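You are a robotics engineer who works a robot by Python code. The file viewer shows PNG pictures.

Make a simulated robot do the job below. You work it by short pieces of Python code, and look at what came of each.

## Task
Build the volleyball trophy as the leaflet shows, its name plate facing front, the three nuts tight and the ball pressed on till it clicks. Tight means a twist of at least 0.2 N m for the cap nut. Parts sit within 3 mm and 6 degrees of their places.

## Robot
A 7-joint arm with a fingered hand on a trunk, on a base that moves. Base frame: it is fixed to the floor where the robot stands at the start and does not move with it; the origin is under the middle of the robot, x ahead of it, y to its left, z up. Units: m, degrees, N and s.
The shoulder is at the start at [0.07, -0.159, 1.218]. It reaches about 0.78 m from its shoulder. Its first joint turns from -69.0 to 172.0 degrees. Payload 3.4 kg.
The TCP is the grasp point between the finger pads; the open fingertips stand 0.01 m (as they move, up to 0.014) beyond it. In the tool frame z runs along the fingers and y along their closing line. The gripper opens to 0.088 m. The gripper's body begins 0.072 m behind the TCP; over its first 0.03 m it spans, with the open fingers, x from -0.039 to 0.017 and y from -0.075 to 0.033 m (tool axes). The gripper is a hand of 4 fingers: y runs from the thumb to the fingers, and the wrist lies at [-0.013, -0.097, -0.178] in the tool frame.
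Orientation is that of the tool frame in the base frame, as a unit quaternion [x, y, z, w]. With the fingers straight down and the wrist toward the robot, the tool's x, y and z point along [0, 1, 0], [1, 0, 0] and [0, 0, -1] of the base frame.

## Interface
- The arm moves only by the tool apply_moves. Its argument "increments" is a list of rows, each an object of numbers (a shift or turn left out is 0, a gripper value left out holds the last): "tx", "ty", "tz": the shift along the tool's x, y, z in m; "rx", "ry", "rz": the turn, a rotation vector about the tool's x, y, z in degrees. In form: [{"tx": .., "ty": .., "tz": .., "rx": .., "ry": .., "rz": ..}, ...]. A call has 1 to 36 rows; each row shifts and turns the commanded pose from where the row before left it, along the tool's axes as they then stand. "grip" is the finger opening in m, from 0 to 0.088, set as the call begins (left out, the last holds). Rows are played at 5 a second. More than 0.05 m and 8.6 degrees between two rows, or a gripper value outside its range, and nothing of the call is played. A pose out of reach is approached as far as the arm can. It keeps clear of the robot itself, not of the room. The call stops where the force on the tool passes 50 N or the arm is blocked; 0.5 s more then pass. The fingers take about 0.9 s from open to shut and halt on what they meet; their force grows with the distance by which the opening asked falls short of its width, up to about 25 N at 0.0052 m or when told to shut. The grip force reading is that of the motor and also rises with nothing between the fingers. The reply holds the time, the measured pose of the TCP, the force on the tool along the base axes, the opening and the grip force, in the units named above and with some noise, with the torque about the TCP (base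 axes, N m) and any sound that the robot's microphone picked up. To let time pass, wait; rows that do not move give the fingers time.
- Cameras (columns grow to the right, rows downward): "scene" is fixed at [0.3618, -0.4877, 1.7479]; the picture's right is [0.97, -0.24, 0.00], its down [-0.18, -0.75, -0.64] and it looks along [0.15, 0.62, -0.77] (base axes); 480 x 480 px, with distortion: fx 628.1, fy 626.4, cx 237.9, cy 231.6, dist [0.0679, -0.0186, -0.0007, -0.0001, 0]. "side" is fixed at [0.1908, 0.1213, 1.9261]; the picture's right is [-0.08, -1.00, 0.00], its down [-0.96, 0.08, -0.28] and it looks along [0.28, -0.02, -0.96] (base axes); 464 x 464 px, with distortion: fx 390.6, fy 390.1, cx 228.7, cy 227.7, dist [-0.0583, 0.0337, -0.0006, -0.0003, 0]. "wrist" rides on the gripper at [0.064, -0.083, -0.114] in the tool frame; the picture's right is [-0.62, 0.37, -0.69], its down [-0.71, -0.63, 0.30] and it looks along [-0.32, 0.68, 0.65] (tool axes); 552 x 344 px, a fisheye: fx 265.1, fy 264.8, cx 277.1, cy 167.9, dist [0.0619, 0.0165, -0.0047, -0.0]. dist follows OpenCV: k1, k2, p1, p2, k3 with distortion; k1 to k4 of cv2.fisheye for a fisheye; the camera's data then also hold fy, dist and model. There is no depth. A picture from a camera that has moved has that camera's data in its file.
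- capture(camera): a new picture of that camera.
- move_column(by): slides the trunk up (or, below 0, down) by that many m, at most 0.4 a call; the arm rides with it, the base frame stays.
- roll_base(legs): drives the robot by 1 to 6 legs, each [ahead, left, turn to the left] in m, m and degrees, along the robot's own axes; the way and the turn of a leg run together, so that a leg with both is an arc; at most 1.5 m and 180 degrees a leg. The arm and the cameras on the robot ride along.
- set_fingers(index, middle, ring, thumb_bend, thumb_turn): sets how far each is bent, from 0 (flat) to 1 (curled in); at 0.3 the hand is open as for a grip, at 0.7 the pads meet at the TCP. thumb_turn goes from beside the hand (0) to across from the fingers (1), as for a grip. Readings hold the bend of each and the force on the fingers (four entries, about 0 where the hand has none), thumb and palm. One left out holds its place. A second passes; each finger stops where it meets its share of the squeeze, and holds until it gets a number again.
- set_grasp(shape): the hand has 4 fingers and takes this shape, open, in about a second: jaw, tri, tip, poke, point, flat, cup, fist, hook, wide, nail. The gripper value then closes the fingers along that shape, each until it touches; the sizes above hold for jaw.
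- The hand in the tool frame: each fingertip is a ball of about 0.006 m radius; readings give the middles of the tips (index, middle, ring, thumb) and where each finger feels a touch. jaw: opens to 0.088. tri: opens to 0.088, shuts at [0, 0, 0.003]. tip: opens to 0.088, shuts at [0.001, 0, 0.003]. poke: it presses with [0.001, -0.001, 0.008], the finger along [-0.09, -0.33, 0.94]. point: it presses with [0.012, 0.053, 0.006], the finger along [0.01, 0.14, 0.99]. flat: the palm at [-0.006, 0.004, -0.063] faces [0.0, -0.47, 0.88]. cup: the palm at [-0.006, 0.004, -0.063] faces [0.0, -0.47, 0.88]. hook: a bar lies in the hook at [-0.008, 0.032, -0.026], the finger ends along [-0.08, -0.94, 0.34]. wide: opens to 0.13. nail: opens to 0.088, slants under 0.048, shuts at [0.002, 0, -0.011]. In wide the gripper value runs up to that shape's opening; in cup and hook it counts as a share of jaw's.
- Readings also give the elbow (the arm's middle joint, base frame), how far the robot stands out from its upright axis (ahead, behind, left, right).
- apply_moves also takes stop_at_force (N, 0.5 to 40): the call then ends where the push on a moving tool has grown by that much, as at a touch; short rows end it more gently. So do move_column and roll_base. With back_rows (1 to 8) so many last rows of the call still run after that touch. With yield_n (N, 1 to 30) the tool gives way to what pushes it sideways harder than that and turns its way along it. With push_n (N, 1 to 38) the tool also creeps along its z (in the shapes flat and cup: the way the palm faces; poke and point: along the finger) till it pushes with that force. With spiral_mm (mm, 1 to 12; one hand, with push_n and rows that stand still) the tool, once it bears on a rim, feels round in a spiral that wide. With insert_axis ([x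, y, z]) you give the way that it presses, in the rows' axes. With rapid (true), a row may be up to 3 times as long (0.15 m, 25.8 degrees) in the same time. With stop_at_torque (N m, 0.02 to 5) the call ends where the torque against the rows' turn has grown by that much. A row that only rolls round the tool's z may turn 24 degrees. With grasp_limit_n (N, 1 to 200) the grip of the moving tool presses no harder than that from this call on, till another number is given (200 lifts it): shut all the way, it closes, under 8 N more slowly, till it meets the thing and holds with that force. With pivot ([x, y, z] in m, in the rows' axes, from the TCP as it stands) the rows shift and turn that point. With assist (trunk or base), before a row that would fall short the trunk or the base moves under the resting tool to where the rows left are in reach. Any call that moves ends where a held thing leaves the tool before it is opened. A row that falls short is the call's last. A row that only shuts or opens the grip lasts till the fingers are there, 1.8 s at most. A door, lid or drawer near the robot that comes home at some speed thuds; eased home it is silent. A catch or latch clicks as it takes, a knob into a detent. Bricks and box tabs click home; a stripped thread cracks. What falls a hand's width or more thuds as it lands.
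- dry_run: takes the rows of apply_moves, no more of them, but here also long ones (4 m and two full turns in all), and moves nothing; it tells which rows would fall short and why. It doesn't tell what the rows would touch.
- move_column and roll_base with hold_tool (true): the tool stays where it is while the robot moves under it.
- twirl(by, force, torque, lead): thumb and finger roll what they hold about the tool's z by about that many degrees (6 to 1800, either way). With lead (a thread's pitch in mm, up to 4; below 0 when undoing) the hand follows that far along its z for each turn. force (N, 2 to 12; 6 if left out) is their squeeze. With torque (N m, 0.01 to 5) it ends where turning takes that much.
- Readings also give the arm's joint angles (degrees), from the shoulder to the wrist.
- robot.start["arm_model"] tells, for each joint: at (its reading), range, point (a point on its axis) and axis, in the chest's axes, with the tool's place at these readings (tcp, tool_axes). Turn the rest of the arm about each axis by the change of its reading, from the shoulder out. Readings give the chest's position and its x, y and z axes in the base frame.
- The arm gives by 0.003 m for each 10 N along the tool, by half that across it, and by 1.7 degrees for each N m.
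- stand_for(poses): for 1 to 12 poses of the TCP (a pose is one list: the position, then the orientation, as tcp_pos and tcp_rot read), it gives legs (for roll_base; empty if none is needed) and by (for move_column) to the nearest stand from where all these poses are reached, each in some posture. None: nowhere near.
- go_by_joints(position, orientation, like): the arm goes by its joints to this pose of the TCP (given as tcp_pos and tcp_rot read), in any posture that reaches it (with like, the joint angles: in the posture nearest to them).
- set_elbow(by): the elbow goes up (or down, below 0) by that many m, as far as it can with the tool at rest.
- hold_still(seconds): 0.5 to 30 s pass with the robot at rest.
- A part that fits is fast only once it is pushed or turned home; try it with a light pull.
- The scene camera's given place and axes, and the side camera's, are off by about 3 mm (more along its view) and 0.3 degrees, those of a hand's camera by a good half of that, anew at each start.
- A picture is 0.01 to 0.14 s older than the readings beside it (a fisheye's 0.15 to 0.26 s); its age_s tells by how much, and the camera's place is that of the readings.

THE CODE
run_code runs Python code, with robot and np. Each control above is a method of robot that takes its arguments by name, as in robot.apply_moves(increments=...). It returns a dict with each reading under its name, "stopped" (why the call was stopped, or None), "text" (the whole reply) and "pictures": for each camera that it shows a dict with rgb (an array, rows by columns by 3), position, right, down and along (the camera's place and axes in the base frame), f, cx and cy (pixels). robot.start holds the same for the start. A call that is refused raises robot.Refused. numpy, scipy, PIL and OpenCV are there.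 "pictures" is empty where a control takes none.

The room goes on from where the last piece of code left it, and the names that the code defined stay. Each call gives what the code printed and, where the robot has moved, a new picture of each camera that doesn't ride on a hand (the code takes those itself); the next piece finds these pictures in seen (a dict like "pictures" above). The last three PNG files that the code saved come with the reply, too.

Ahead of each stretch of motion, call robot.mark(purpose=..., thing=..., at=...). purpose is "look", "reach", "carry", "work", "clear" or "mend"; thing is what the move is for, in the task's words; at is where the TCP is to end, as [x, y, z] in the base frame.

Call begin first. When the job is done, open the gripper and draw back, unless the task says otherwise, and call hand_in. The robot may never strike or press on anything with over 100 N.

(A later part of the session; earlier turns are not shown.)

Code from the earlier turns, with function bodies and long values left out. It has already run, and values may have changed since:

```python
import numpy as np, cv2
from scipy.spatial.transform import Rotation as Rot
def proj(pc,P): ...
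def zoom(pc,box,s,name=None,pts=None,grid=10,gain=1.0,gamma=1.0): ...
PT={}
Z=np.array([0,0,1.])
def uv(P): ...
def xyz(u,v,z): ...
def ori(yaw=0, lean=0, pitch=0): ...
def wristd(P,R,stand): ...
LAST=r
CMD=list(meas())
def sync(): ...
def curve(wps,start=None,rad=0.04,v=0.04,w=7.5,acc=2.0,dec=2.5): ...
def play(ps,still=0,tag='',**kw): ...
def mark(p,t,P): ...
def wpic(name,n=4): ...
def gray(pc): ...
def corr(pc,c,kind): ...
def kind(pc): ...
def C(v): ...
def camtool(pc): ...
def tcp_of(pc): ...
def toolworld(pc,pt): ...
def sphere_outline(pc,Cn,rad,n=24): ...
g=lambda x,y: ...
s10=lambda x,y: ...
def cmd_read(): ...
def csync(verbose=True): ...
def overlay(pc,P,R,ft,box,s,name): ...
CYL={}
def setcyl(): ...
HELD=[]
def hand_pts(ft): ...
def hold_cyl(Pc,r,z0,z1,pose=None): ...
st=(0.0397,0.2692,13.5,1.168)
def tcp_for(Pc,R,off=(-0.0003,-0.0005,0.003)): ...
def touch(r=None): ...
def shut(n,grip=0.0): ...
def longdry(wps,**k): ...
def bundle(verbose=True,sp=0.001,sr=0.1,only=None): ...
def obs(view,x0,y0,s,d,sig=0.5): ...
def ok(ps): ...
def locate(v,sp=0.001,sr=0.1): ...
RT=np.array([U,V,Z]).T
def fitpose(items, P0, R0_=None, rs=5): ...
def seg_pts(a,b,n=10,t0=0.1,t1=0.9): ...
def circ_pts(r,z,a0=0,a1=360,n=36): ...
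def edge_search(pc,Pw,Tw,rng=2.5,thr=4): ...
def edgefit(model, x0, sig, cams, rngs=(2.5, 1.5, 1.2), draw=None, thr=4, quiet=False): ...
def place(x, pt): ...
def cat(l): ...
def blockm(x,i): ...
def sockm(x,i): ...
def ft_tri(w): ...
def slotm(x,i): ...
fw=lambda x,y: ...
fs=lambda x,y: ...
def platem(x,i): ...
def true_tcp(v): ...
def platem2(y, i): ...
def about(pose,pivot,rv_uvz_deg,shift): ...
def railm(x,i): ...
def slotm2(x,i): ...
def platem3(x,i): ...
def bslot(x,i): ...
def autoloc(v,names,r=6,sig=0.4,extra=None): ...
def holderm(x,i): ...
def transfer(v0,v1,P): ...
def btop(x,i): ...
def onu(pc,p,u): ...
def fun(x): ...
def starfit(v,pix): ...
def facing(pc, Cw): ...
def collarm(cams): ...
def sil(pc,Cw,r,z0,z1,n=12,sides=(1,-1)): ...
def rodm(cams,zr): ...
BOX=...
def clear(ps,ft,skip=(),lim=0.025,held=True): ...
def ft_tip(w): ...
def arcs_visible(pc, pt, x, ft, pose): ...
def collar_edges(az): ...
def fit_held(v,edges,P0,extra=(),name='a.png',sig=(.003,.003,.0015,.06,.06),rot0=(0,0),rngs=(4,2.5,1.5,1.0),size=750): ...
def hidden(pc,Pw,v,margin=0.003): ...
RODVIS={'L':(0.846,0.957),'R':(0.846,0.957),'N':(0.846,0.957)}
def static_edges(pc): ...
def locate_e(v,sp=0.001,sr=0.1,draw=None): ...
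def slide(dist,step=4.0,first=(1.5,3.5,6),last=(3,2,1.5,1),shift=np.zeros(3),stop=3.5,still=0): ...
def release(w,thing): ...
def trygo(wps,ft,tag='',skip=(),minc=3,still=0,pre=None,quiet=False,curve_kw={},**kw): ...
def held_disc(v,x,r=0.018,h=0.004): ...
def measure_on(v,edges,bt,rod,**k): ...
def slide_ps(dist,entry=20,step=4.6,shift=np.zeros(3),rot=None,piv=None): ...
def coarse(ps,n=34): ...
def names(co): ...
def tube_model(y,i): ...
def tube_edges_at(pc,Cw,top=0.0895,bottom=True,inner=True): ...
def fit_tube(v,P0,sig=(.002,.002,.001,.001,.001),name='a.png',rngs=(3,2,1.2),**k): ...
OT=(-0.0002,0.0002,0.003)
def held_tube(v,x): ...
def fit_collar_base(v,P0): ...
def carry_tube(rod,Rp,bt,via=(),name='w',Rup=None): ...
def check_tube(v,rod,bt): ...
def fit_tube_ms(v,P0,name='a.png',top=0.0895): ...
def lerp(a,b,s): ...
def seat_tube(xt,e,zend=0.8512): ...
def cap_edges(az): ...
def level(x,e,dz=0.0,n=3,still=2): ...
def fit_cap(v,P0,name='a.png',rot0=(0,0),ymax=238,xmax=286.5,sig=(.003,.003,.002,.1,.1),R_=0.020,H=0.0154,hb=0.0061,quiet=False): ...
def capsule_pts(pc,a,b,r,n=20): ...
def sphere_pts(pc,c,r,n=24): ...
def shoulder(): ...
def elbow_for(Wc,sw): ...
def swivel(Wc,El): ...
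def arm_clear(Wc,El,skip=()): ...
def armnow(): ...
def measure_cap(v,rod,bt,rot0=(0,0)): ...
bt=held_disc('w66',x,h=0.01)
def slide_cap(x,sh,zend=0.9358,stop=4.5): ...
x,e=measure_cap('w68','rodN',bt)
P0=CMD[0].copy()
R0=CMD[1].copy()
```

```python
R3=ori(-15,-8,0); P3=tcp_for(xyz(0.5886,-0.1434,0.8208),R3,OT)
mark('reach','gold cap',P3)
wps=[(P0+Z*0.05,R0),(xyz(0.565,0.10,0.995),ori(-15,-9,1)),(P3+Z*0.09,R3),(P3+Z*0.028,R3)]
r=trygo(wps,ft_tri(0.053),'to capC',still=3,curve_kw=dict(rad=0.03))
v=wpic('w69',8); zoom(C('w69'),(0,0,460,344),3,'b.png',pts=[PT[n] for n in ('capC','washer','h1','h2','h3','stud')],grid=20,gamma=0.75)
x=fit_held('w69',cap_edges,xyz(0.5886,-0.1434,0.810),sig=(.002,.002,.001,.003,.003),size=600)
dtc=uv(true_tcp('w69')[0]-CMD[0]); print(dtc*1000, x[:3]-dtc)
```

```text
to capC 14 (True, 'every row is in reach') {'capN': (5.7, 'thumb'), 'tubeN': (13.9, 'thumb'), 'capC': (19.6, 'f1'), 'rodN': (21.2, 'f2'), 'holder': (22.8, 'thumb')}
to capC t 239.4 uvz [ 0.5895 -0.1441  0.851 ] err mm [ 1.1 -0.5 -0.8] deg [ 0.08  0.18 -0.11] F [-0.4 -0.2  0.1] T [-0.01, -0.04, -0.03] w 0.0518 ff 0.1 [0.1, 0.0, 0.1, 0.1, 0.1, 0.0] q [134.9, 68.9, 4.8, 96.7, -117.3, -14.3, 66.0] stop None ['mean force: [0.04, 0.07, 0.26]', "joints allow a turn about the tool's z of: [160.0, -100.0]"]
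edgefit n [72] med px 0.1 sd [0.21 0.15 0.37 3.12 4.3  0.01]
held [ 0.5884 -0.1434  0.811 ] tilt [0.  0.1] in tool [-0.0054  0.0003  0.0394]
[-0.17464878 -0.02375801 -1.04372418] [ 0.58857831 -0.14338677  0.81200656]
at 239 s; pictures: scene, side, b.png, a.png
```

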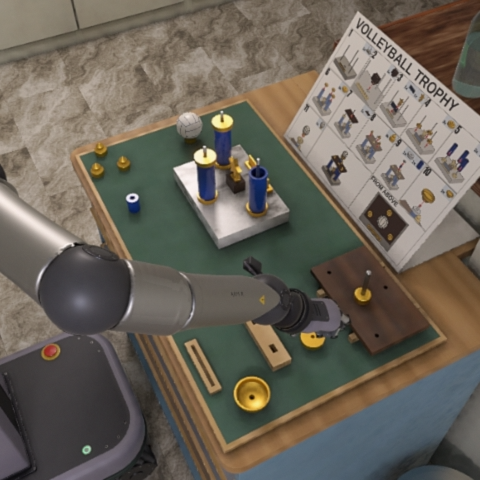

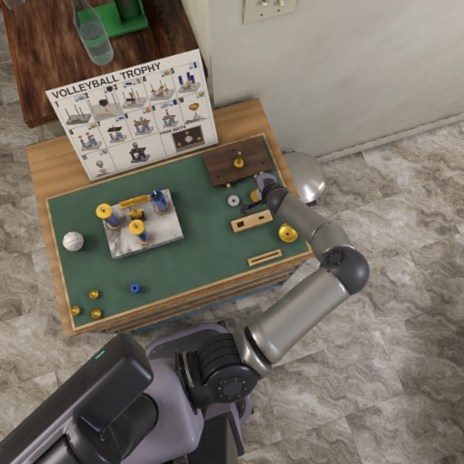

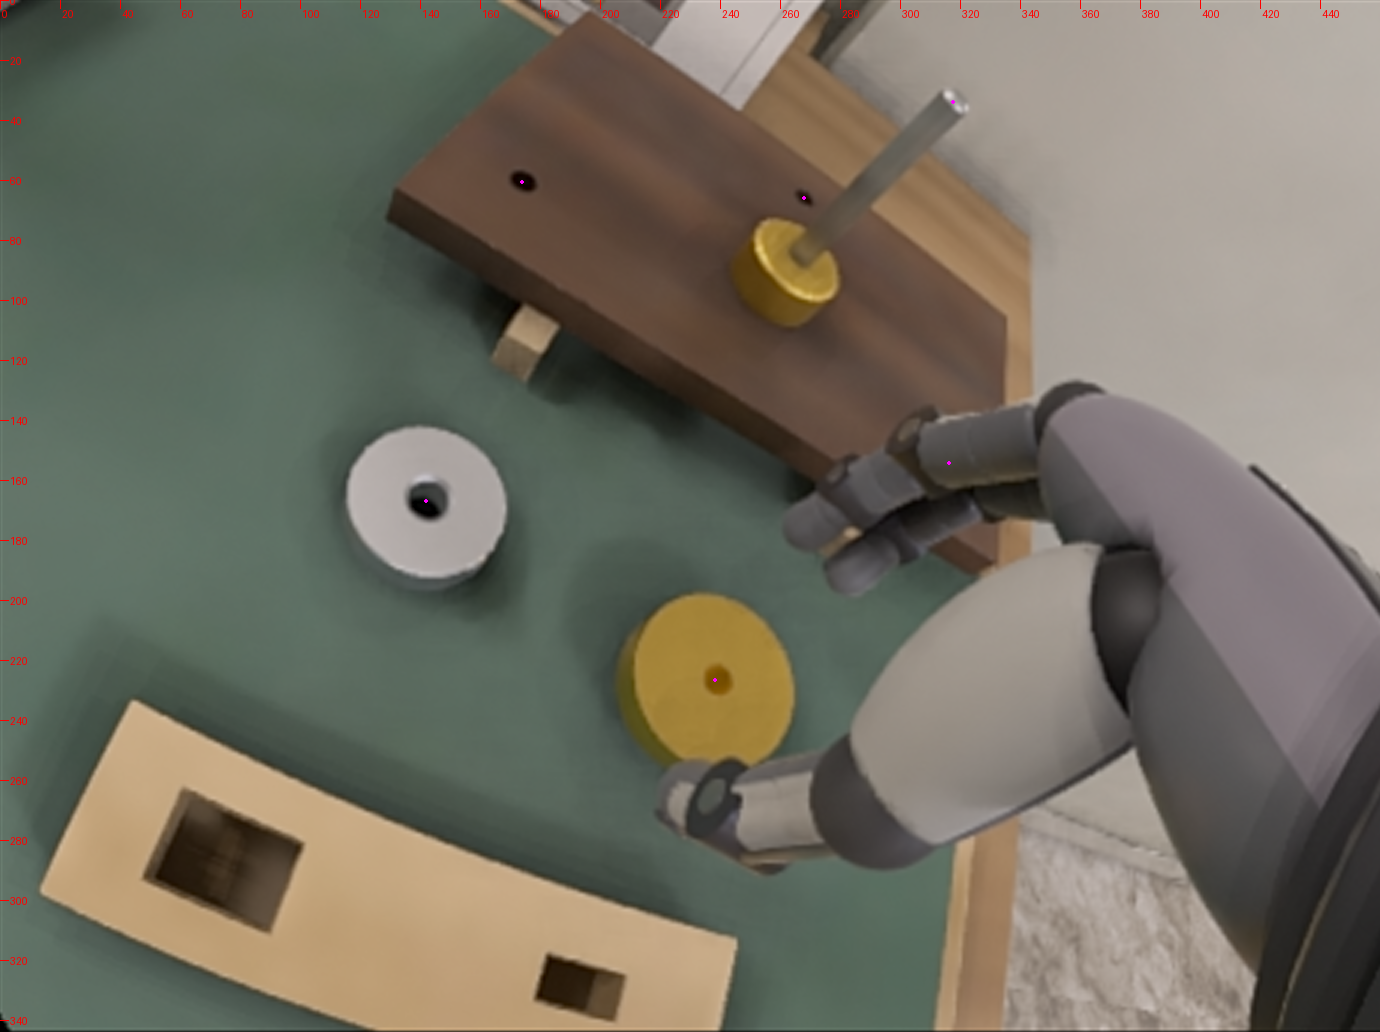

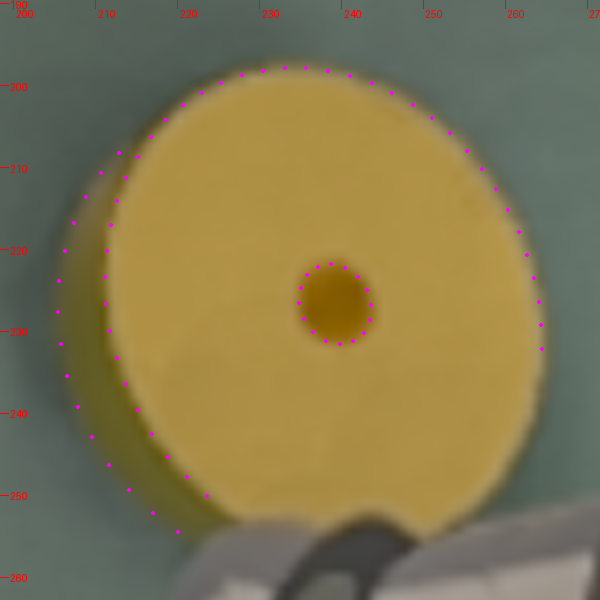

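```python
P3=tcp_for(xyz(0.5886,-0.1434,0.8217),R3,OT)
r=trygo([(P3,R3)],ft_tri(0.053),'down',still=1,skip=('capC',),curve_kw=dict(v=0.014))
r=shut(6)
v=wpic('w70'); x=fit_cap('w70',xyz(0.5876,-0.1434,0.810),xmax=290,ymax=230,name='c.png')
assert LAST['finger_force']>3
bt=held_disc('w70',x,h=0.01); CYL.pop('capC')
Pg=CMD[0].copy(); Pr=xyz(0.6337,0.137,0.979)-R3@bt
mark('carry','gold cap',Pr-Z*0.043)
wps=[(Pg+Z*0.09,R3),(xyz(0.618,0.06,1.008),R3),(Pr+Z*0.018,R3),(Pr,R3)]
r=trygo(wps,ft_tri(0.033),'carry capC',still=3,curve_kw=dict(rad=0.03))
x,e=measure_cap('w71','rodR',bt)
```

```text
down 5 (True, 'every row is in reach') {'holder': (11.2, 'thumb'), 'deck': (20.1, 'f0')}
down t 240.7 uvz [ 0.5873 -0.1427  0.8247] err mm [-1.   0.9  0. ] deg [ 0.24  0.14 -0.11] F [0.3 0.7 0. ] T [0.01, 0.01, 0.01] w 0.0518 ff 0.0 [0.1, 0.0, 0.1, 0.1, 0.1, 0.0] q [123.4, 70.8, 14.3, 93.8, -124.7, -13.8, 70.8] stop None ["joints allow a turn about the tool's z of: [150.0, -100.0]"]
shut t 242.1 uvz [ 0.5872 -0.1427  0.8247] err mm [-1.1  0.8  0. ] deg [ 0.24  0.14 -0.11] F [-1.  -0.2 -0.4] T [0.04, 0.01, -0.01] w 0.0332 ff 6.0 [2.4, 2.8, 0.1, 0.0, 5.2, 0.1] q [123.4, 70.8, 14.3, 93.8, -124.7, -13.8, 70.8] stop None ['mean force: [-0.02, -0.11, 0.1]', 'touch: [[0.0069, 0.0169, 0.003], [-0.0072, 0.0184, 0.0032], -, [0.0002, -0.0204, 0.0022]]', "joints allow a turn about the tool's z of: [150.0, -100.0]"]
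[[0.0071, 0.0222, 0.0034], [-0.0077, 0.0222, 0.0028], [-0.0206, -0.0051, -0.0479], [-0.0004, -0.0237, 0.002]]
edgefit n [118] med px 0.1 sd [0.28 0.23 0.38 5.33 5.96 0.01]
w70 cap [ 0.5847 -0.1436  0.8106] tilt [ 0.8 -0.1] in tool [-0.0019 -0.0024  0.0129] axis [ 7.4 -0.1]
carry capC 13 (True, 'every row is in reach') {'rodR': (16.2, 'thumb'), 'holder': (21.8, 'thumb')}
carry capC t 245.5 uvz [0.6367 0.1364 0.9916] err mm [ 0.7 -0.1 -0.5] deg [ 0.24  0.14 -0.11] F [-0.6  0.2 -0.3] T [-0.05, -0.03, 0.0] w 0.0301 ff 5.9 [2.3, 3.1, 0.1, 0.0, 5.6, 0.0] q [138.1, 30.2, 29.1, 112.8, -107.2, -38.5, 103.4] stop None ['mean force: [0.14, 0.06, -0.03]', 'touch: [[0.008, 0.0174, 0.0035], [-0.0074, 0.0174, 0.0021], -, [-0.0011, -0.02, 0.0033]]', "joints allow a turn about the tool's z of: [150.0, -30.0]"]
locate_e w71 77 med 0.13 [-0.4  1.6 -0.4] [-0.04  0.22  0.28] tcp-cmd [-1.   0.2 -0.8]
edgefit n [108] med px 0.15 sd [0.33 0.24 0.43 5.76 7.71 0.01]
w71 cap [0.6334 0.1368 0.978 ] tilt [ 0.6 -0.1] in tool [-0.0023 -0.0016  0.0131] axis [7.5 0.2]
offset mm [-0.26 -0.21]
at 246 s; pictures: scene, side, c.png, b.png, a.png
```

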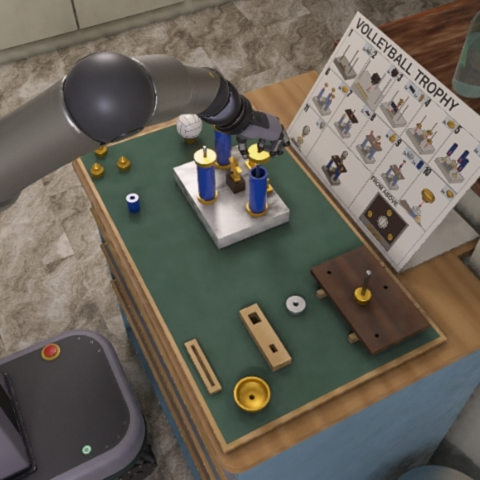

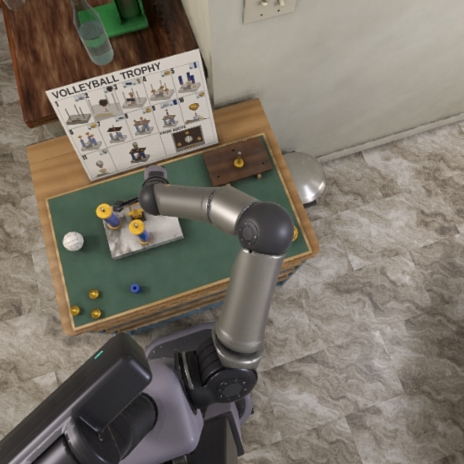

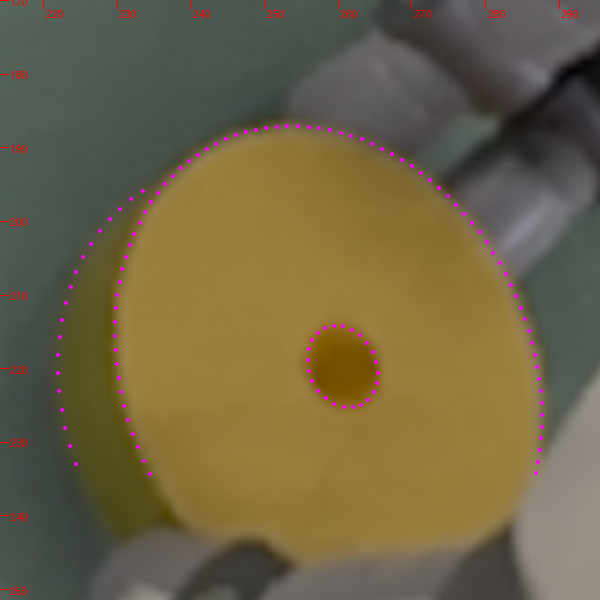

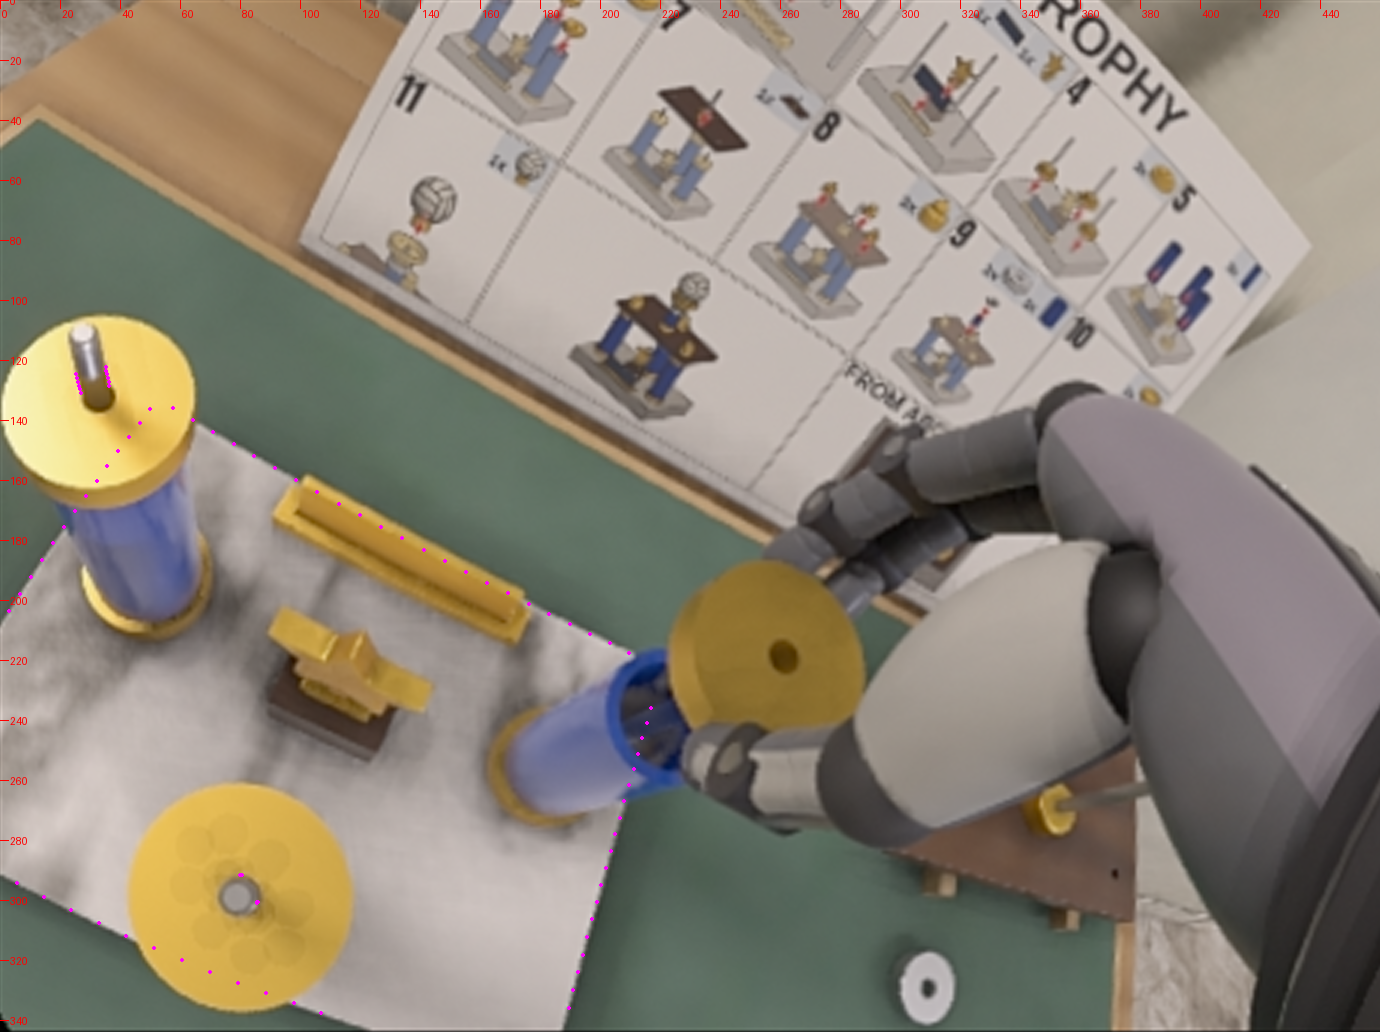

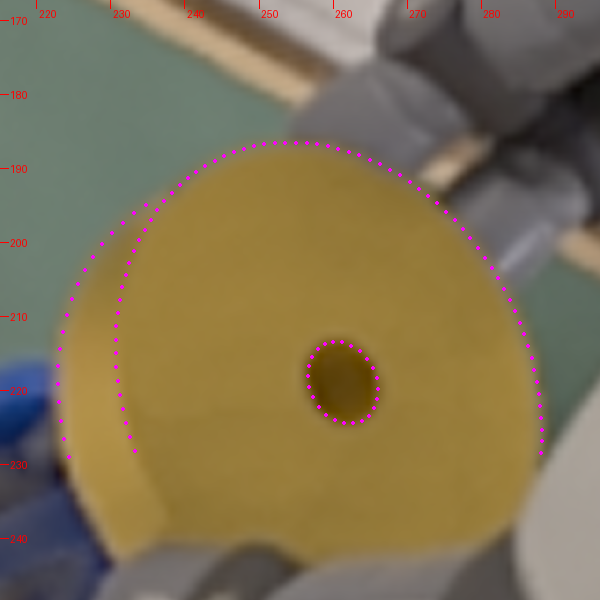

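```python
bt=held_disc('w71',x,h=0.01)
r=slide_cap(x,xyz(0.0,0.0,0))
x,e=measure_cap('w72','rodR',bt)
```

```text
(True, 'every row is in reach')
slide cap t 250.2 uvz [0.6349 0.1365 0.9496] err mm [-1.1 -0.  -0.2] deg [ 0.24  0.14 -0.11] F [-0.7  0.8  1.8] T [-0.05, 0.03, 0.0] w 0.0331 ff 6.1 [2.0, 3.3, 0.0, 0.0, 6.0, 0.1] q [131.5, 29.7, 28.6, 112.3, -117.7, -37.9, 112.1] stop None ['touch: [[0.0069, 0.0164, 0.0029], [-0.008, 0.0165, 0.0028], -, [-0.0009, -0.0203, 0.0021]]', "joints allow a turn about the tool's z of: [150.0, -230.0]"]
locate_e w72 56 med 0.1 [ 0.   0.8 -0.5] [-0.06  0.35  0.23] tcp-cmd [-1.2 -0.2 -0.6]
edgefit n [106] med px 0.19 sd [0.44 0.34 0.59 6.67 7.35 0.01]
w72 cap [0.6328 0.1368 0.9372] tilt [1.  0.1] in tool [-0.0018 -0.0021  0.012 ] axis [7.2 0.4]
offset mm [-0.94 -0.19]
at 250 s; pictures: scene, side, b.png, a.png
```

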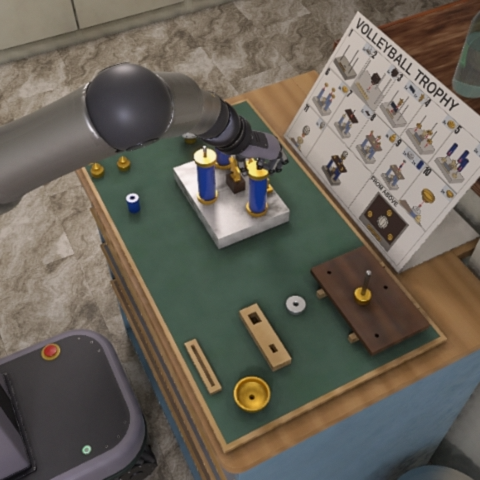

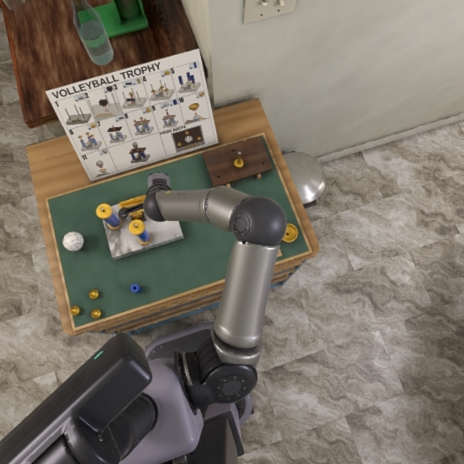

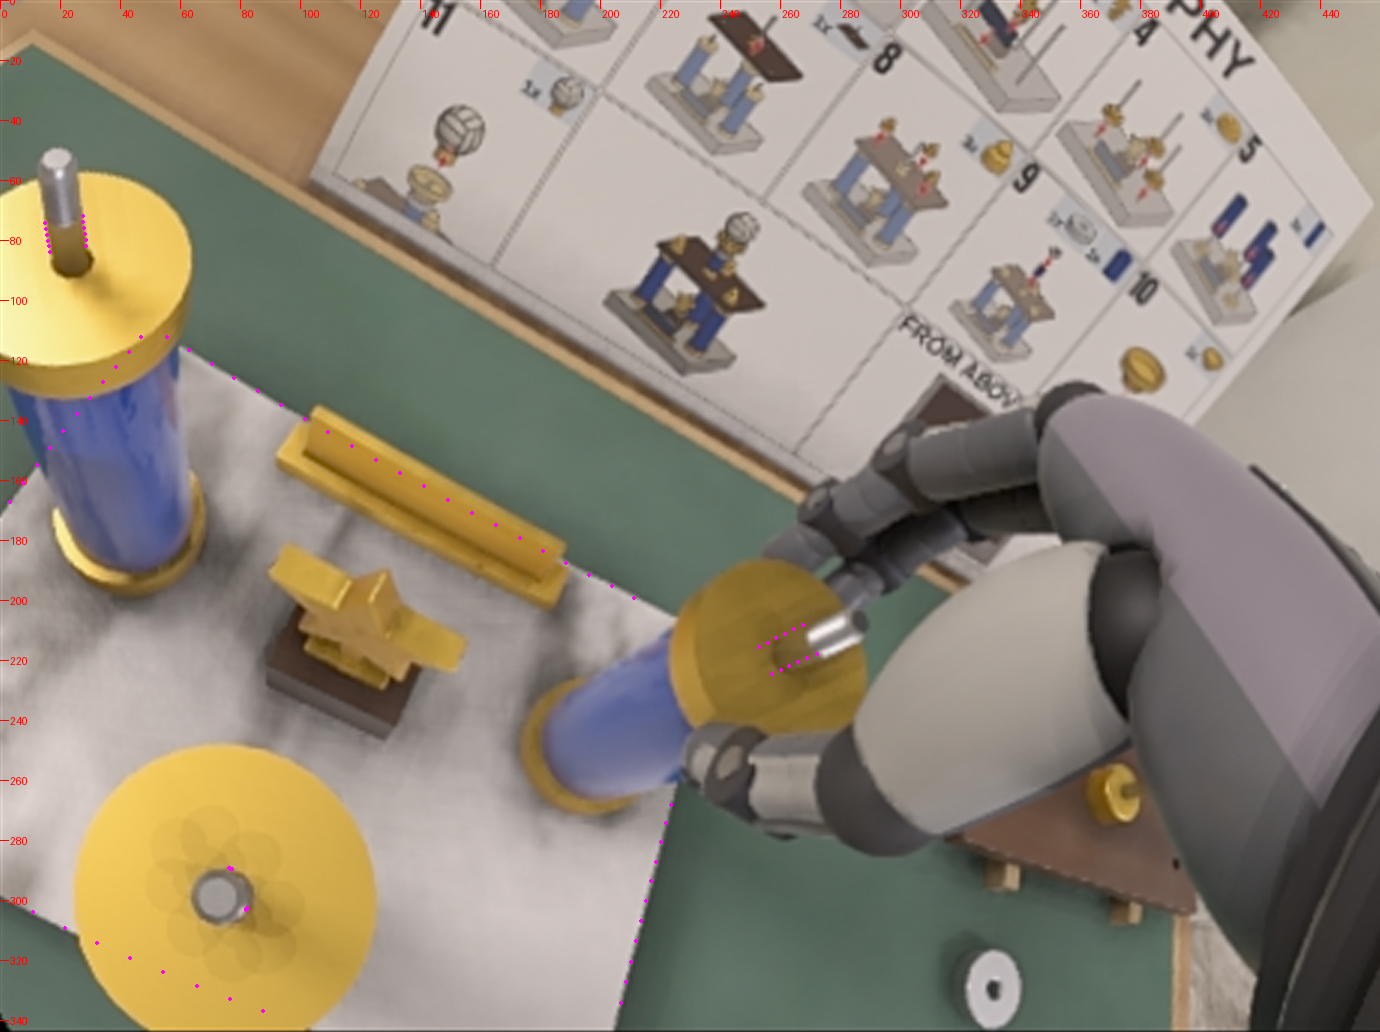

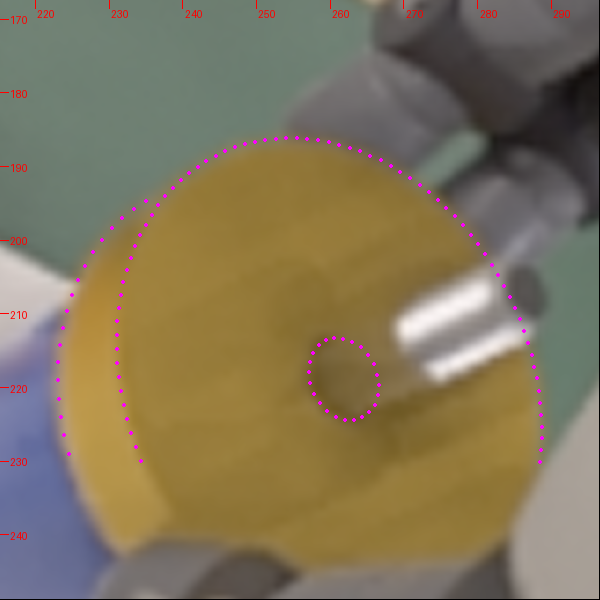

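```python
r=release(0.053,'gold cap'); HELD.clear()
CYL['capR']=(PT['rodR'],0.020,0.942,0.9525); RODVIS['R']=(0.955,0.962)
print(LAST['stands out'],LAST['trunk travel left (down, up)'])
# deck model; origin: stud axis at the deck's top face; params: dims
def deck_edges(pc,Cw,d,Rz=0.0,holes=True,sides=True):
    a0,a1,b0,b1,t,rb,hb,hs,rh=d
    az=facing(pc,Cw)-Rz; L=[]
    cs=[(a0,b0),(a1,b0),(a1,b1),(a0,b1)]
    cam=Rot.from_euler('z',-Rz,degrees=True).apply(uv(pc['position']-Cw))
    for i in range(4):
        p,q=cs[i],cs[(i+1)%4]; L.append(seg_pts((*p,0),(*q,0),30,0.03,0.97))
        vis=[cam[1]<b0,cam[0]>a1,cam[1]>b1,cam[0]<a0][i]
        if vis and sides: L.append(seg_pts((*p,-t),(*q,-t),30,0.03,0.97))
    L+= [circ_pts(rb,0,az-70,az+70,16),circ_pts(rb,hb,az+100,az+260,16)]
    dd=np.linalg.norm(cam[:2])
    for r_0,z0,z1,n_ in ((rb,0.002,hb-0.003,5),(0.00295,hb+0.004,hs-0.004,14)):
        be=np.degrees(np.arccos(min(r_0/dd,1)))
        for s in (1,-1):
            a=np.radians(az+s*be); L.append(seg_pts((r_0*np.cos(a),r_0*np.sin(a),z0),(r_0*np.cos(a),r_0*np.sin(a),z1),n_,0,1))
    if holes:
        for h in DH:
            p,tt=circ_pts(rh,0,0,360,12); L.append((p+[h[0],h[1],0],tt))
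    return cat(L)
DH=[(-0.020,0.072),(-0.020,-0.072),(0.050,0.0)]
d0=[-0.045,0.085,-0.095,0.095,0.011,0.013,0.015,0.076,0.0037]
vs_=['w41','w69','w54']; cams_=[C(v_) for v_ in vs_]; Cw=xyz(0.6996,-0.122,0.835)
def model(y,i):
    E=deck_edges(cams_[i],Cw,y[4:13]); off=y[13+3*i:16+3*i]
    return place(np.r_[y[:3]+off,0,0,y[3]],E)
y0=np.r_[0.6996,-0.122,0.835,0,d0,np.zeros(9)]; y0[14]=-0.001
sg=np.r_[[.002]*3,0.02,[.003]*4,.002,.002,.003,1e-5,.001,[.0008]*9]
y,sd=edgefit(model,y0,sg,cams_,rngs=(3,2,1.3),draw=('a.png',700)); print(np.round(y,4))
```

```text
open t 251.5 uvz [0.6364 0.1357 0.9483] err mm [ 0.4 -0.8 -1.5] deg [ 0.24  0.14 -0.11] F [0.4 0.1 0.1] T [0.02, 0.0, -0.06] w 0.0531 ff 0.0 [0.0, 0.1, 0.1, 0.0, 0.0, 0.0] q [131.3, 29.5, 28.6, 112.1, -117.6, -37.8, 112.0] stop None ['mean force: [-0.39, 0.13, 0.84]', "joints allow a turn about the tool's z of: [150.0, -230.0]"]
[0.592, 0.251, 0.257, 0.359] [-0.79, 0.05]
edgefit n [211, 190, 231] med px 0.2 sd [0.54 0.56 0.54 0.55 0.1  0.37 0.15 0.12 0.08 0.08 0.14 0.01 0.06 0.49
 0.56 0.52 0.5  0.56 0.52 0.53 0.57 0.52]
[ 7.002e-01 -1.222e-01  8.347e-01  1.700e-03 -4.520e-02  8.600e-02
 -9.480e-02  9.480e-02  1.130e-02  1.350e-02  1.390e-02  7.600e-02
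  3.400e-03  1.000e-04 -7.000e-04 -3.000e-04  2.000e-04  1.000e-04
  3.000e-04 -2.000e-04 -6.000e-04 -0.000e+00]
at 252 s; pictures: scene, side
```

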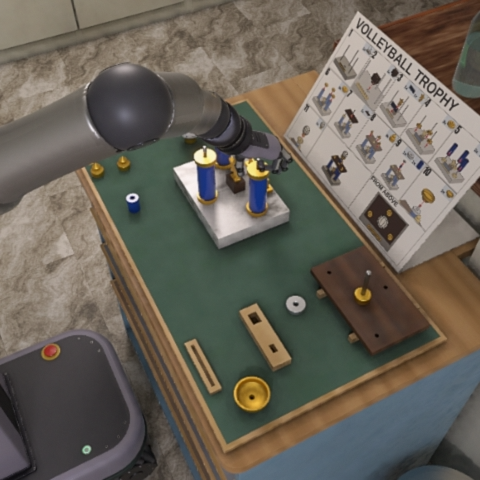

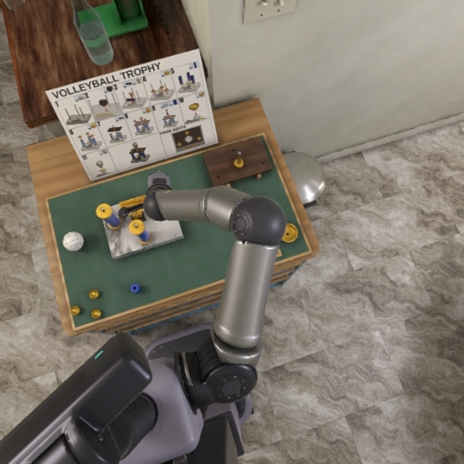

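```python
DK=list(y[4:13]); DK[0],DK[1],DK[2],DK[3]=-0.045,0.0855,-0.095,0.095
for i in (0,1):
    Pw=model(y,i)[0]; p=proj(cams_[i],Pw); zoom(cams_[i],(p[:,0].min()-10,max(p[:,1].min()-10,0),p[:,0].max()+10,p[:,1].max()+10),4.5,'ab'[i]+'.png',pts=Pw,gamma=0.65)
P0=CMD[0].copy(); R0=CMD[1].copy()
BS=xyz(0.7000,-0.1220,0.8445); BE=xyz(0.61355,0.2086,0.9637+0.0098)
def deck_plan(yaw,sgn,lean=0):
    Rk=ori(yaw,lean,0); Pk=tcp_for(BS,Rk,OT)
    w1=[(P0+Z*0.05,R0),(xyz(0.66,0.02,0.99),ori(-15+(yaw+15)*0.5,-4,0)),(Pk+Z*0.11,Rk),(Pk,Rk)]
    w2=[(Pk+Z*0.06,Rk)]
    for s,(u_,v_,z_) in zip((0.15,0.4,0.65,0.85,1.0),((0.69,-0.10,0.97),(0.665,-0.03,1.015),(0.64,0.07,1.02),(0.622,0.16,1.02),(0.61355,0.2086,1.015))):
        R_=ori(yaw+sgn*180*s,lean,0); w2.append((tcp_for(xyz(u_,v_,z_),R_,OT),R_))
    w2.append((tcp_for(BE,R_,OT),R_))
    return w1,w2
for yaw,sgn in [(20,-1),(30,-1),(40,-1),(50,-1),(-30,1),(-40,1),(-50,1),(-60,1),(-70,1),(-90,1)]:
    w1,w2=deck_plan(yaw,sgn); a=curve(w1,rad=0.03); b=curve(w2,start=a[-1],rad=0.03)
    print(yaw,sgn,round(wristd(*w1[-1],st),3),round(wristd(*w2[-1],st),3),len(a),len(b),ok(coarse(a,12)+coarse(b,24)))
```

```text
20 -1 0.534 0.553 13 28 (True, 'every row is in reach')
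30 -1 0.548 0.549 13 28 (True, 'every row is in reach')
40 -1 0.564 0.542 14 28 (True, 'every row is in reach')
50 -1 0.581 0.533 15 28 (False, 'would fall short: row 12 (row 12: the arm is stretched; short by 0.006 m and 0.0 degrees; another posture of the arm reaches the last pose; with assis')
-30 1 0.495 0.539 13 28 (True, 'every row is in reach')
-40 1 0.497 0.529 13 28 (True, 'every row is in reach')
-50 1 0.503 0.517 13 28 (True, 'every row is in reach')
-60 1 0.511 0.504 13 28 (True, 'every row is in reach')
-70 1 0.522 0.489 14 28 (True, 'every row is in reach')
-90 1 0.55 0.456 16 28 (True, 'every row is in reach')
at 252 s; pictures: scene, side, a.png, b.png
```

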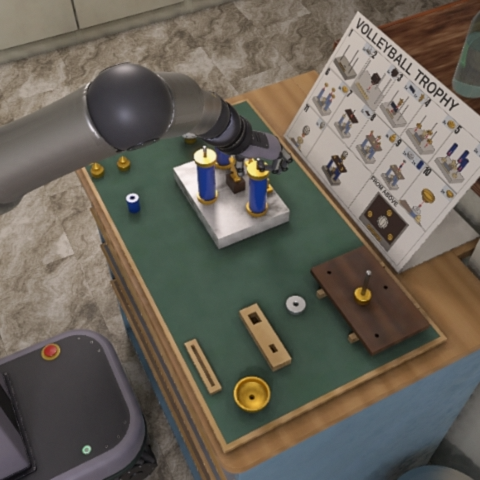

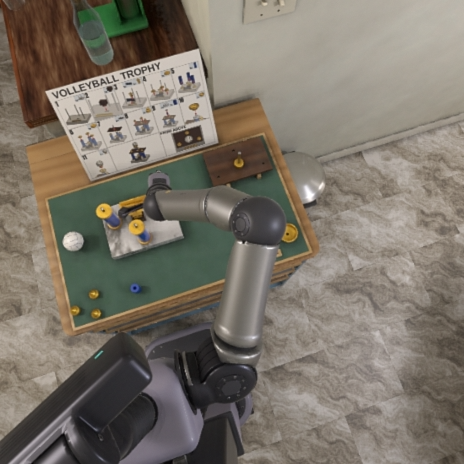

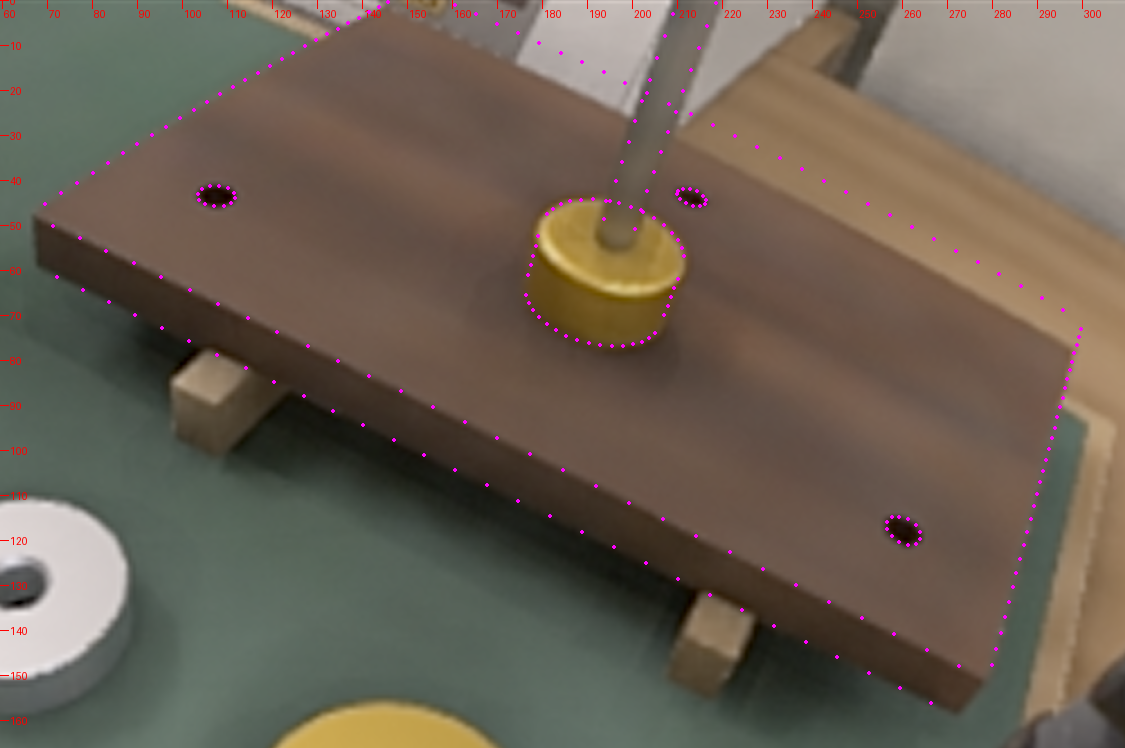

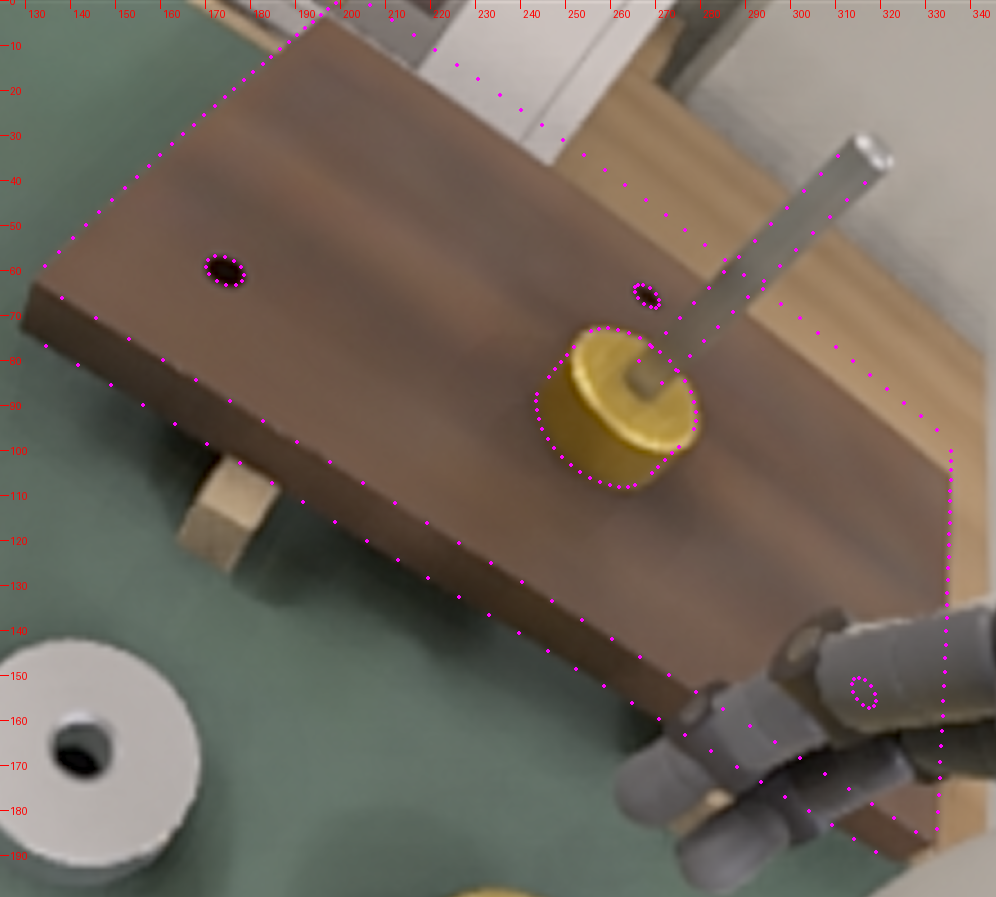

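```python
y0=y.copy(); y0[5]=0.074
y,sd=edgefit(model,y0,sg,cams_,rngs=(3,2,1.3)); print(np.round(y,4)); DK=list(y[4:13])
for i in (0,):
    Pw=model(y,i)[0]; p=proj(cams_[i],Pw); zoom(cams_[i],(p[:,0].min()-10,max(p[:,1].min()-10,0),p[:,0].max()+10,p[:,1].max()+10),4.5,'ab'[i]+'.png',pts=Pw,gamma=0.65)
for yaw,sgn in [(10,-1),(0,-1),(0,1),(-10,1),(-15,1),(-20,1),(-25,1)]:
    w1,w2=deck_plan(yaw,sgn); a=curve(w1,rad=0.03); b=curve(w2,start=a[-1],rad=0.03)
    print(yaw,sgn,round(wristd(*w1[-1],st),3),round(wristd(*w2[-1],st),3),len(a),len(b),ok(coarse(a,12)+coarse(b,24)))
```

```text
edgefit n [233, 209, 254] med px 0.17 sd [0.52 0.45 0.49 0.54 0.1  0.16 0.16 0.12 0.08 0.08 0.13 0.01 0.06 0.47
 0.46 0.46 0.47 0.45 0.46 0.5  0.46 0.47]
[ 7.002e-01 -1.222e-01  8.347e-01  2.000e-03 -4.520e-02  7.170e-02
 -9.480e-02  9.480e-02  1.130e-02  1.350e-02  1.390e-02  7.600e-02
  3.400e-03  2.000e-04 -8.000e-04 -4.000e-04  2.000e-04  1.000e-04
  2.000e-04 -3.000e-04 -5.000e-04  1.000e-04]
10 -1 0.521 0.555 13 28 (False, 'would fall short: row 34, 35, 36 (row 34: joint 2, 7 at its end (1 is at the shoulder); short by 0.007 m and 3.0 degrees; another posture of the arm r')
0 -1 0.51 0.555 13 28 (False, "would fall short: row 34, 35, 36 (row 34: the arm would meet the robot's body; short by 0.019 m and 9.0 degrees; another posture of the arm reaches th")
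0 1 0.51 0.555 13 28 (True, 'every row is in reach')
-10 1 0.502 0.552 13 28 (True, 'every row is in reach')
-15 1 0.499 0.549 13 28 (True, 'every row is in reach')
-20 1 0.497 0.547 13 28 (True, 'every row is in reach')
-25 1 0.496 0.543 13 28 (True, 'every row is in reach')
at 252 s; pictures: scene, side, a.png
```

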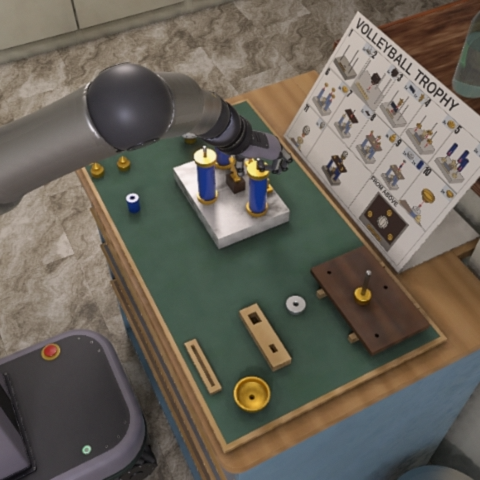

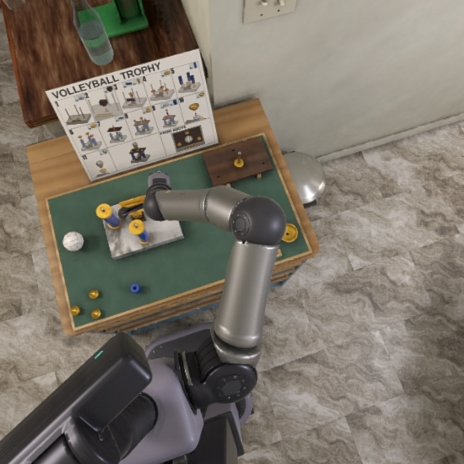

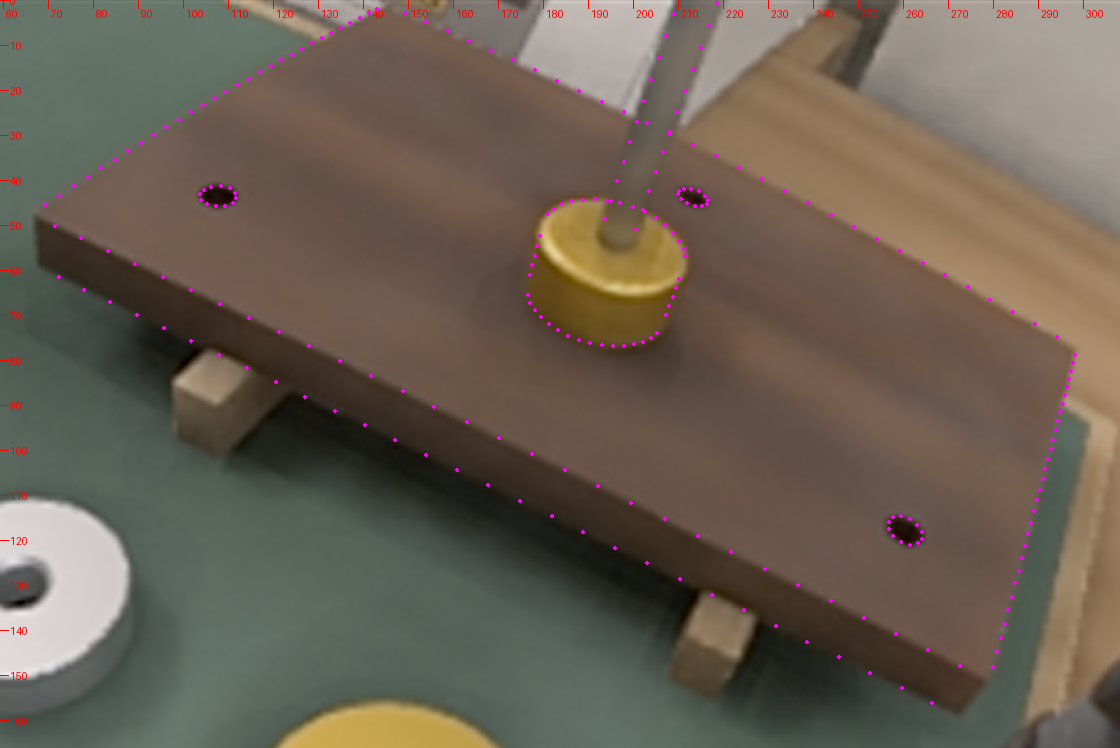

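```python
BOX['deck']=(0.655,0.772,-0.217,-0.027,0.81,0.8347); CYL['stud']=(xyz(0.7002,-0.1222,0.9),0.003,0.83,0.9107); CYL['boss']=(xyz(0.7002,-0.1222,0.9),0.0135,0.83,0.8487)
Rk=ori(-10,0,0); Pk=tcp_for(xyz(0.7002,-0.1222,0.8445),Rk,(-0.0002,-0.0005,0.003))
mark('reach','wooden deck',Pk)
wps=[(P0+Z*0.05,R0),(xyz(0.66,0.02,0.995),ori(-13,-4,0)),(Pk+Z*0.10,Rk),(Pk+Z*0.025,Rk)]
r=trygo(wps,ft_tri(0.046),'to deck',still=3,curve_kw=dict(rad=0.025),minc=2)
def fit_deck(v,x0,extra=(),name='a.png',sig=(.002,.002,.002,.01,.01,.02),rngs=(3,2,1.3),size=900,ret_sd=False):
    cams=[C(v)]+[C(e_) for e_ in extra] if v else [C(e_) for e_ in extra]; x0=np.array(x0,float); Cw=xyz(*x0[:3]); Es=[]
    for c_i in cams:
        E=deck_edges(c_i,Cw,DK,Rz=np.degrees(x0[5]))
        Pw=place6(x0,E)[0]; p=proj(c_i,Pw); kp=(p[:,0]>3)&(p[:,0]<c_i['rgb'].shape[1]-4)&(p[:,1]>3)&(p[:,1]<c_i['rgb'].shape[0]-4)&(((Pw-c_i['position'])@c_i['along'])>0.005)
        if kind(c_i)=='W':
            H_=list(HELD); HELD.clear(); kp&=~hidden(c_i,Pw,v); HELD.extend(H_)
        Es.append((E[0][kp],E[1][kp]))
    x,sd=edgefit(lambda x,i:place6(x,Es[i]),x0,sig,cams,rngs=rngs,draw=(name,size))
    print('deck',np.round(x[:3],4),'tilt',np.round(np.degrees(x[3:5]),2),'yaw',np.round(np.degrees(x[5]),2)); return x
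def R6(x): return RT@Rot.from_rotvec([x[3],x[4],0]).as_matrix()@Rot.from_rotvec([0,0,x[5]]).as_matrix()
def place6(x,pt):
    R=R6(x); return pt[0]@R.T+xyz(*x[:3]),pt[1]@R.T
wpic('w73'); xd=fit_deck('w73',[0.7002,-0.1222,0.8347,0,0,0.002],sig=(.002,.002,.002,.003,.003,.005))
dtc=uv(true_tcp('w73')[0]-CMD[0]); print(dtc*1000, xd[:3]-dtc)
```

```text
to deck 12 (True, 'every row is in reach') {'capR': (1.9, 'thumb'), 'tubeR': (11.4, 'thumb'), 'stud': (13.6, 'f2'), 'rodR': (17.9, 'thumb'), 'boss': (19.6, 'thumb')}
Traceback (most recent call last):
  File "code139", line 5, in <module>
    r=trygo(wps,ft_tri(0.046),'to deck',still=3,curve_kw=dict(rad=0.025),minc=2)
  File "code74", line 6, in trygo
    if not g_[0] or min([v[0] for v in cl.values()]+[25])<minc: raise RuntimeError('path not played')
                                                                ^^^^^^^^^^^^^^^^^^^^^^^^^^^^^^^^^^^^^
RuntimeError: path not played
at 252 s; pictures: scene, side
```

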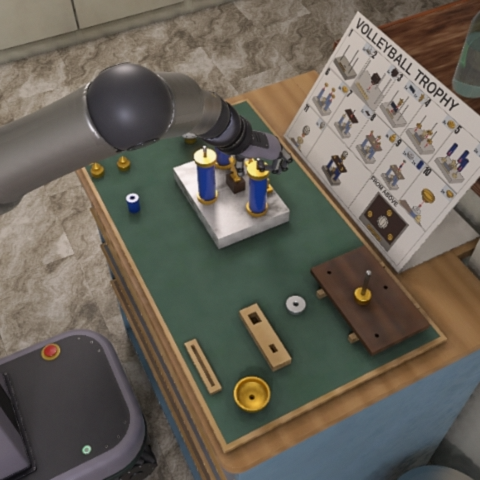

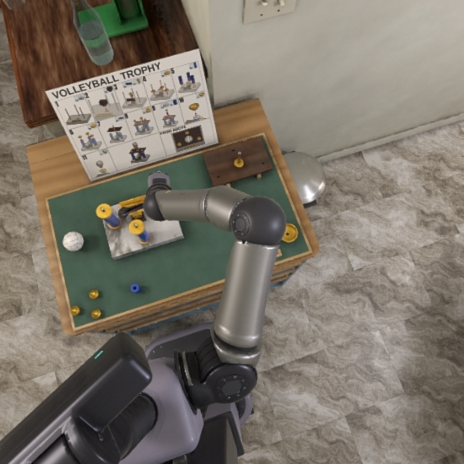

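```python
r=trygo(wps,ft_tri(0.053),'to deck',still=3,curve_kw=dict(rad=0.025),minc=2)
def R6(x): return RT@Rot.from_rotvec([x[3],x[4],0]).as_matrix()@Rot.from_rotvec([0,0,x[5]]).as_matrix()
def place6(x,pt):
    R=R6(x); return pt[0]@R.T+xyz(*x[:3]),pt[1]@R.T
def fit_deck(v,x0,extra=(),name='a.png',sig=(.002,.002,.002,.01,.01,.02),rngs=(3,2,1.3),size=900):
    cams=[C(v)]+[C(e_) for e_ in extra] if v else [C(e_) for e_ in extra]; x0=np.array(x0,float); Cw=xyz(*x0[:3]); Es=[]
    for c_i in cams:
        E=deck_edges(c_i,Cw,DK,Rz=np.degrees(x0[5]))
        Pw=place6(x0,E)[0]; p=proj(c_i,Pw); kp=(p[:,0]>3)&(p[:,0]<c_i['rgb'].shape[1]-4)&(p[:,1]>3)&(p[:,1]<c_i['rgb'].shape[0]-4)&(((Pw-c_i['position'])@c_i['along'])>0.005)
        if kind(c_i)=='W':
            H_=list(HELD); HELD.clear(); kp&=~hidden(c_i,Pw,v); HELD.extend(H_)
        Es.append((E[0][kp],E[1][kp]))
    x,sd=edgefit(lambda x,i:place6(x,Es[i]),x0,sig,cams,rngs=rngs,draw=(name,size))
    print('deck',np.round(x[:3],4),'tilt',np.round(np.degrees(x[3:5]),2),'yaw',np.round(np.degrees(x[5]),2)); return x
wpic('w73'); xd=fit_deck('w73',[0.7002,-0.1222,0.8347,0,0,0.002],sig=(.002,.002,.002,.003,.003,.005))
dtc=uv(true_tcp('w73')[0]-CMD[0]); print(dtc*1000, xd[:3]-dtc)
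```

```text
to deck 12 (True, 'every row is in reach') {'capR': (5.1, 'thumb'), 'stud': (13.6, 'f2'), 'tubeR': (13.6, 'thumb'), 'rodR': (20.8, 'f2'), 'boss': (21.8, 'thumb')}
to deck t 255.3 uvz [ 0.7014 -0.1224  0.8703] err mm [ 0.7 -0.3 -2.2] deg [ 0.13 -0.19 -0.1 ] F [-0.3  0.6  0.8] T [0.0, 0.04, 0.02] w 0.0533 ff 0.0 [0.0, 0.0, 0.0, 0.0, 0.0, 0.0] q [113.5, 47.2, 22.2, 73.3, -80.9, -16.3, 37.6] stop None ['mean force: [0.13, 0.33, 0.15]', "joints allow a turn about the tool's z of: [0.0, 0.0]"]
edgefit n [189] med px 0.2 sd [0.05 0.05 0.1  1.64 1.71 0.71]
deck [ 0.699  -0.123   0.8345] tilt [-0.06  0.02] yaw -0.02
[-0.05798679 -0.03548315 -3.69157593] [ 0.69905521 -0.12295203  0.83819337]
at 255 s; pictures: scene, side, a.png
```

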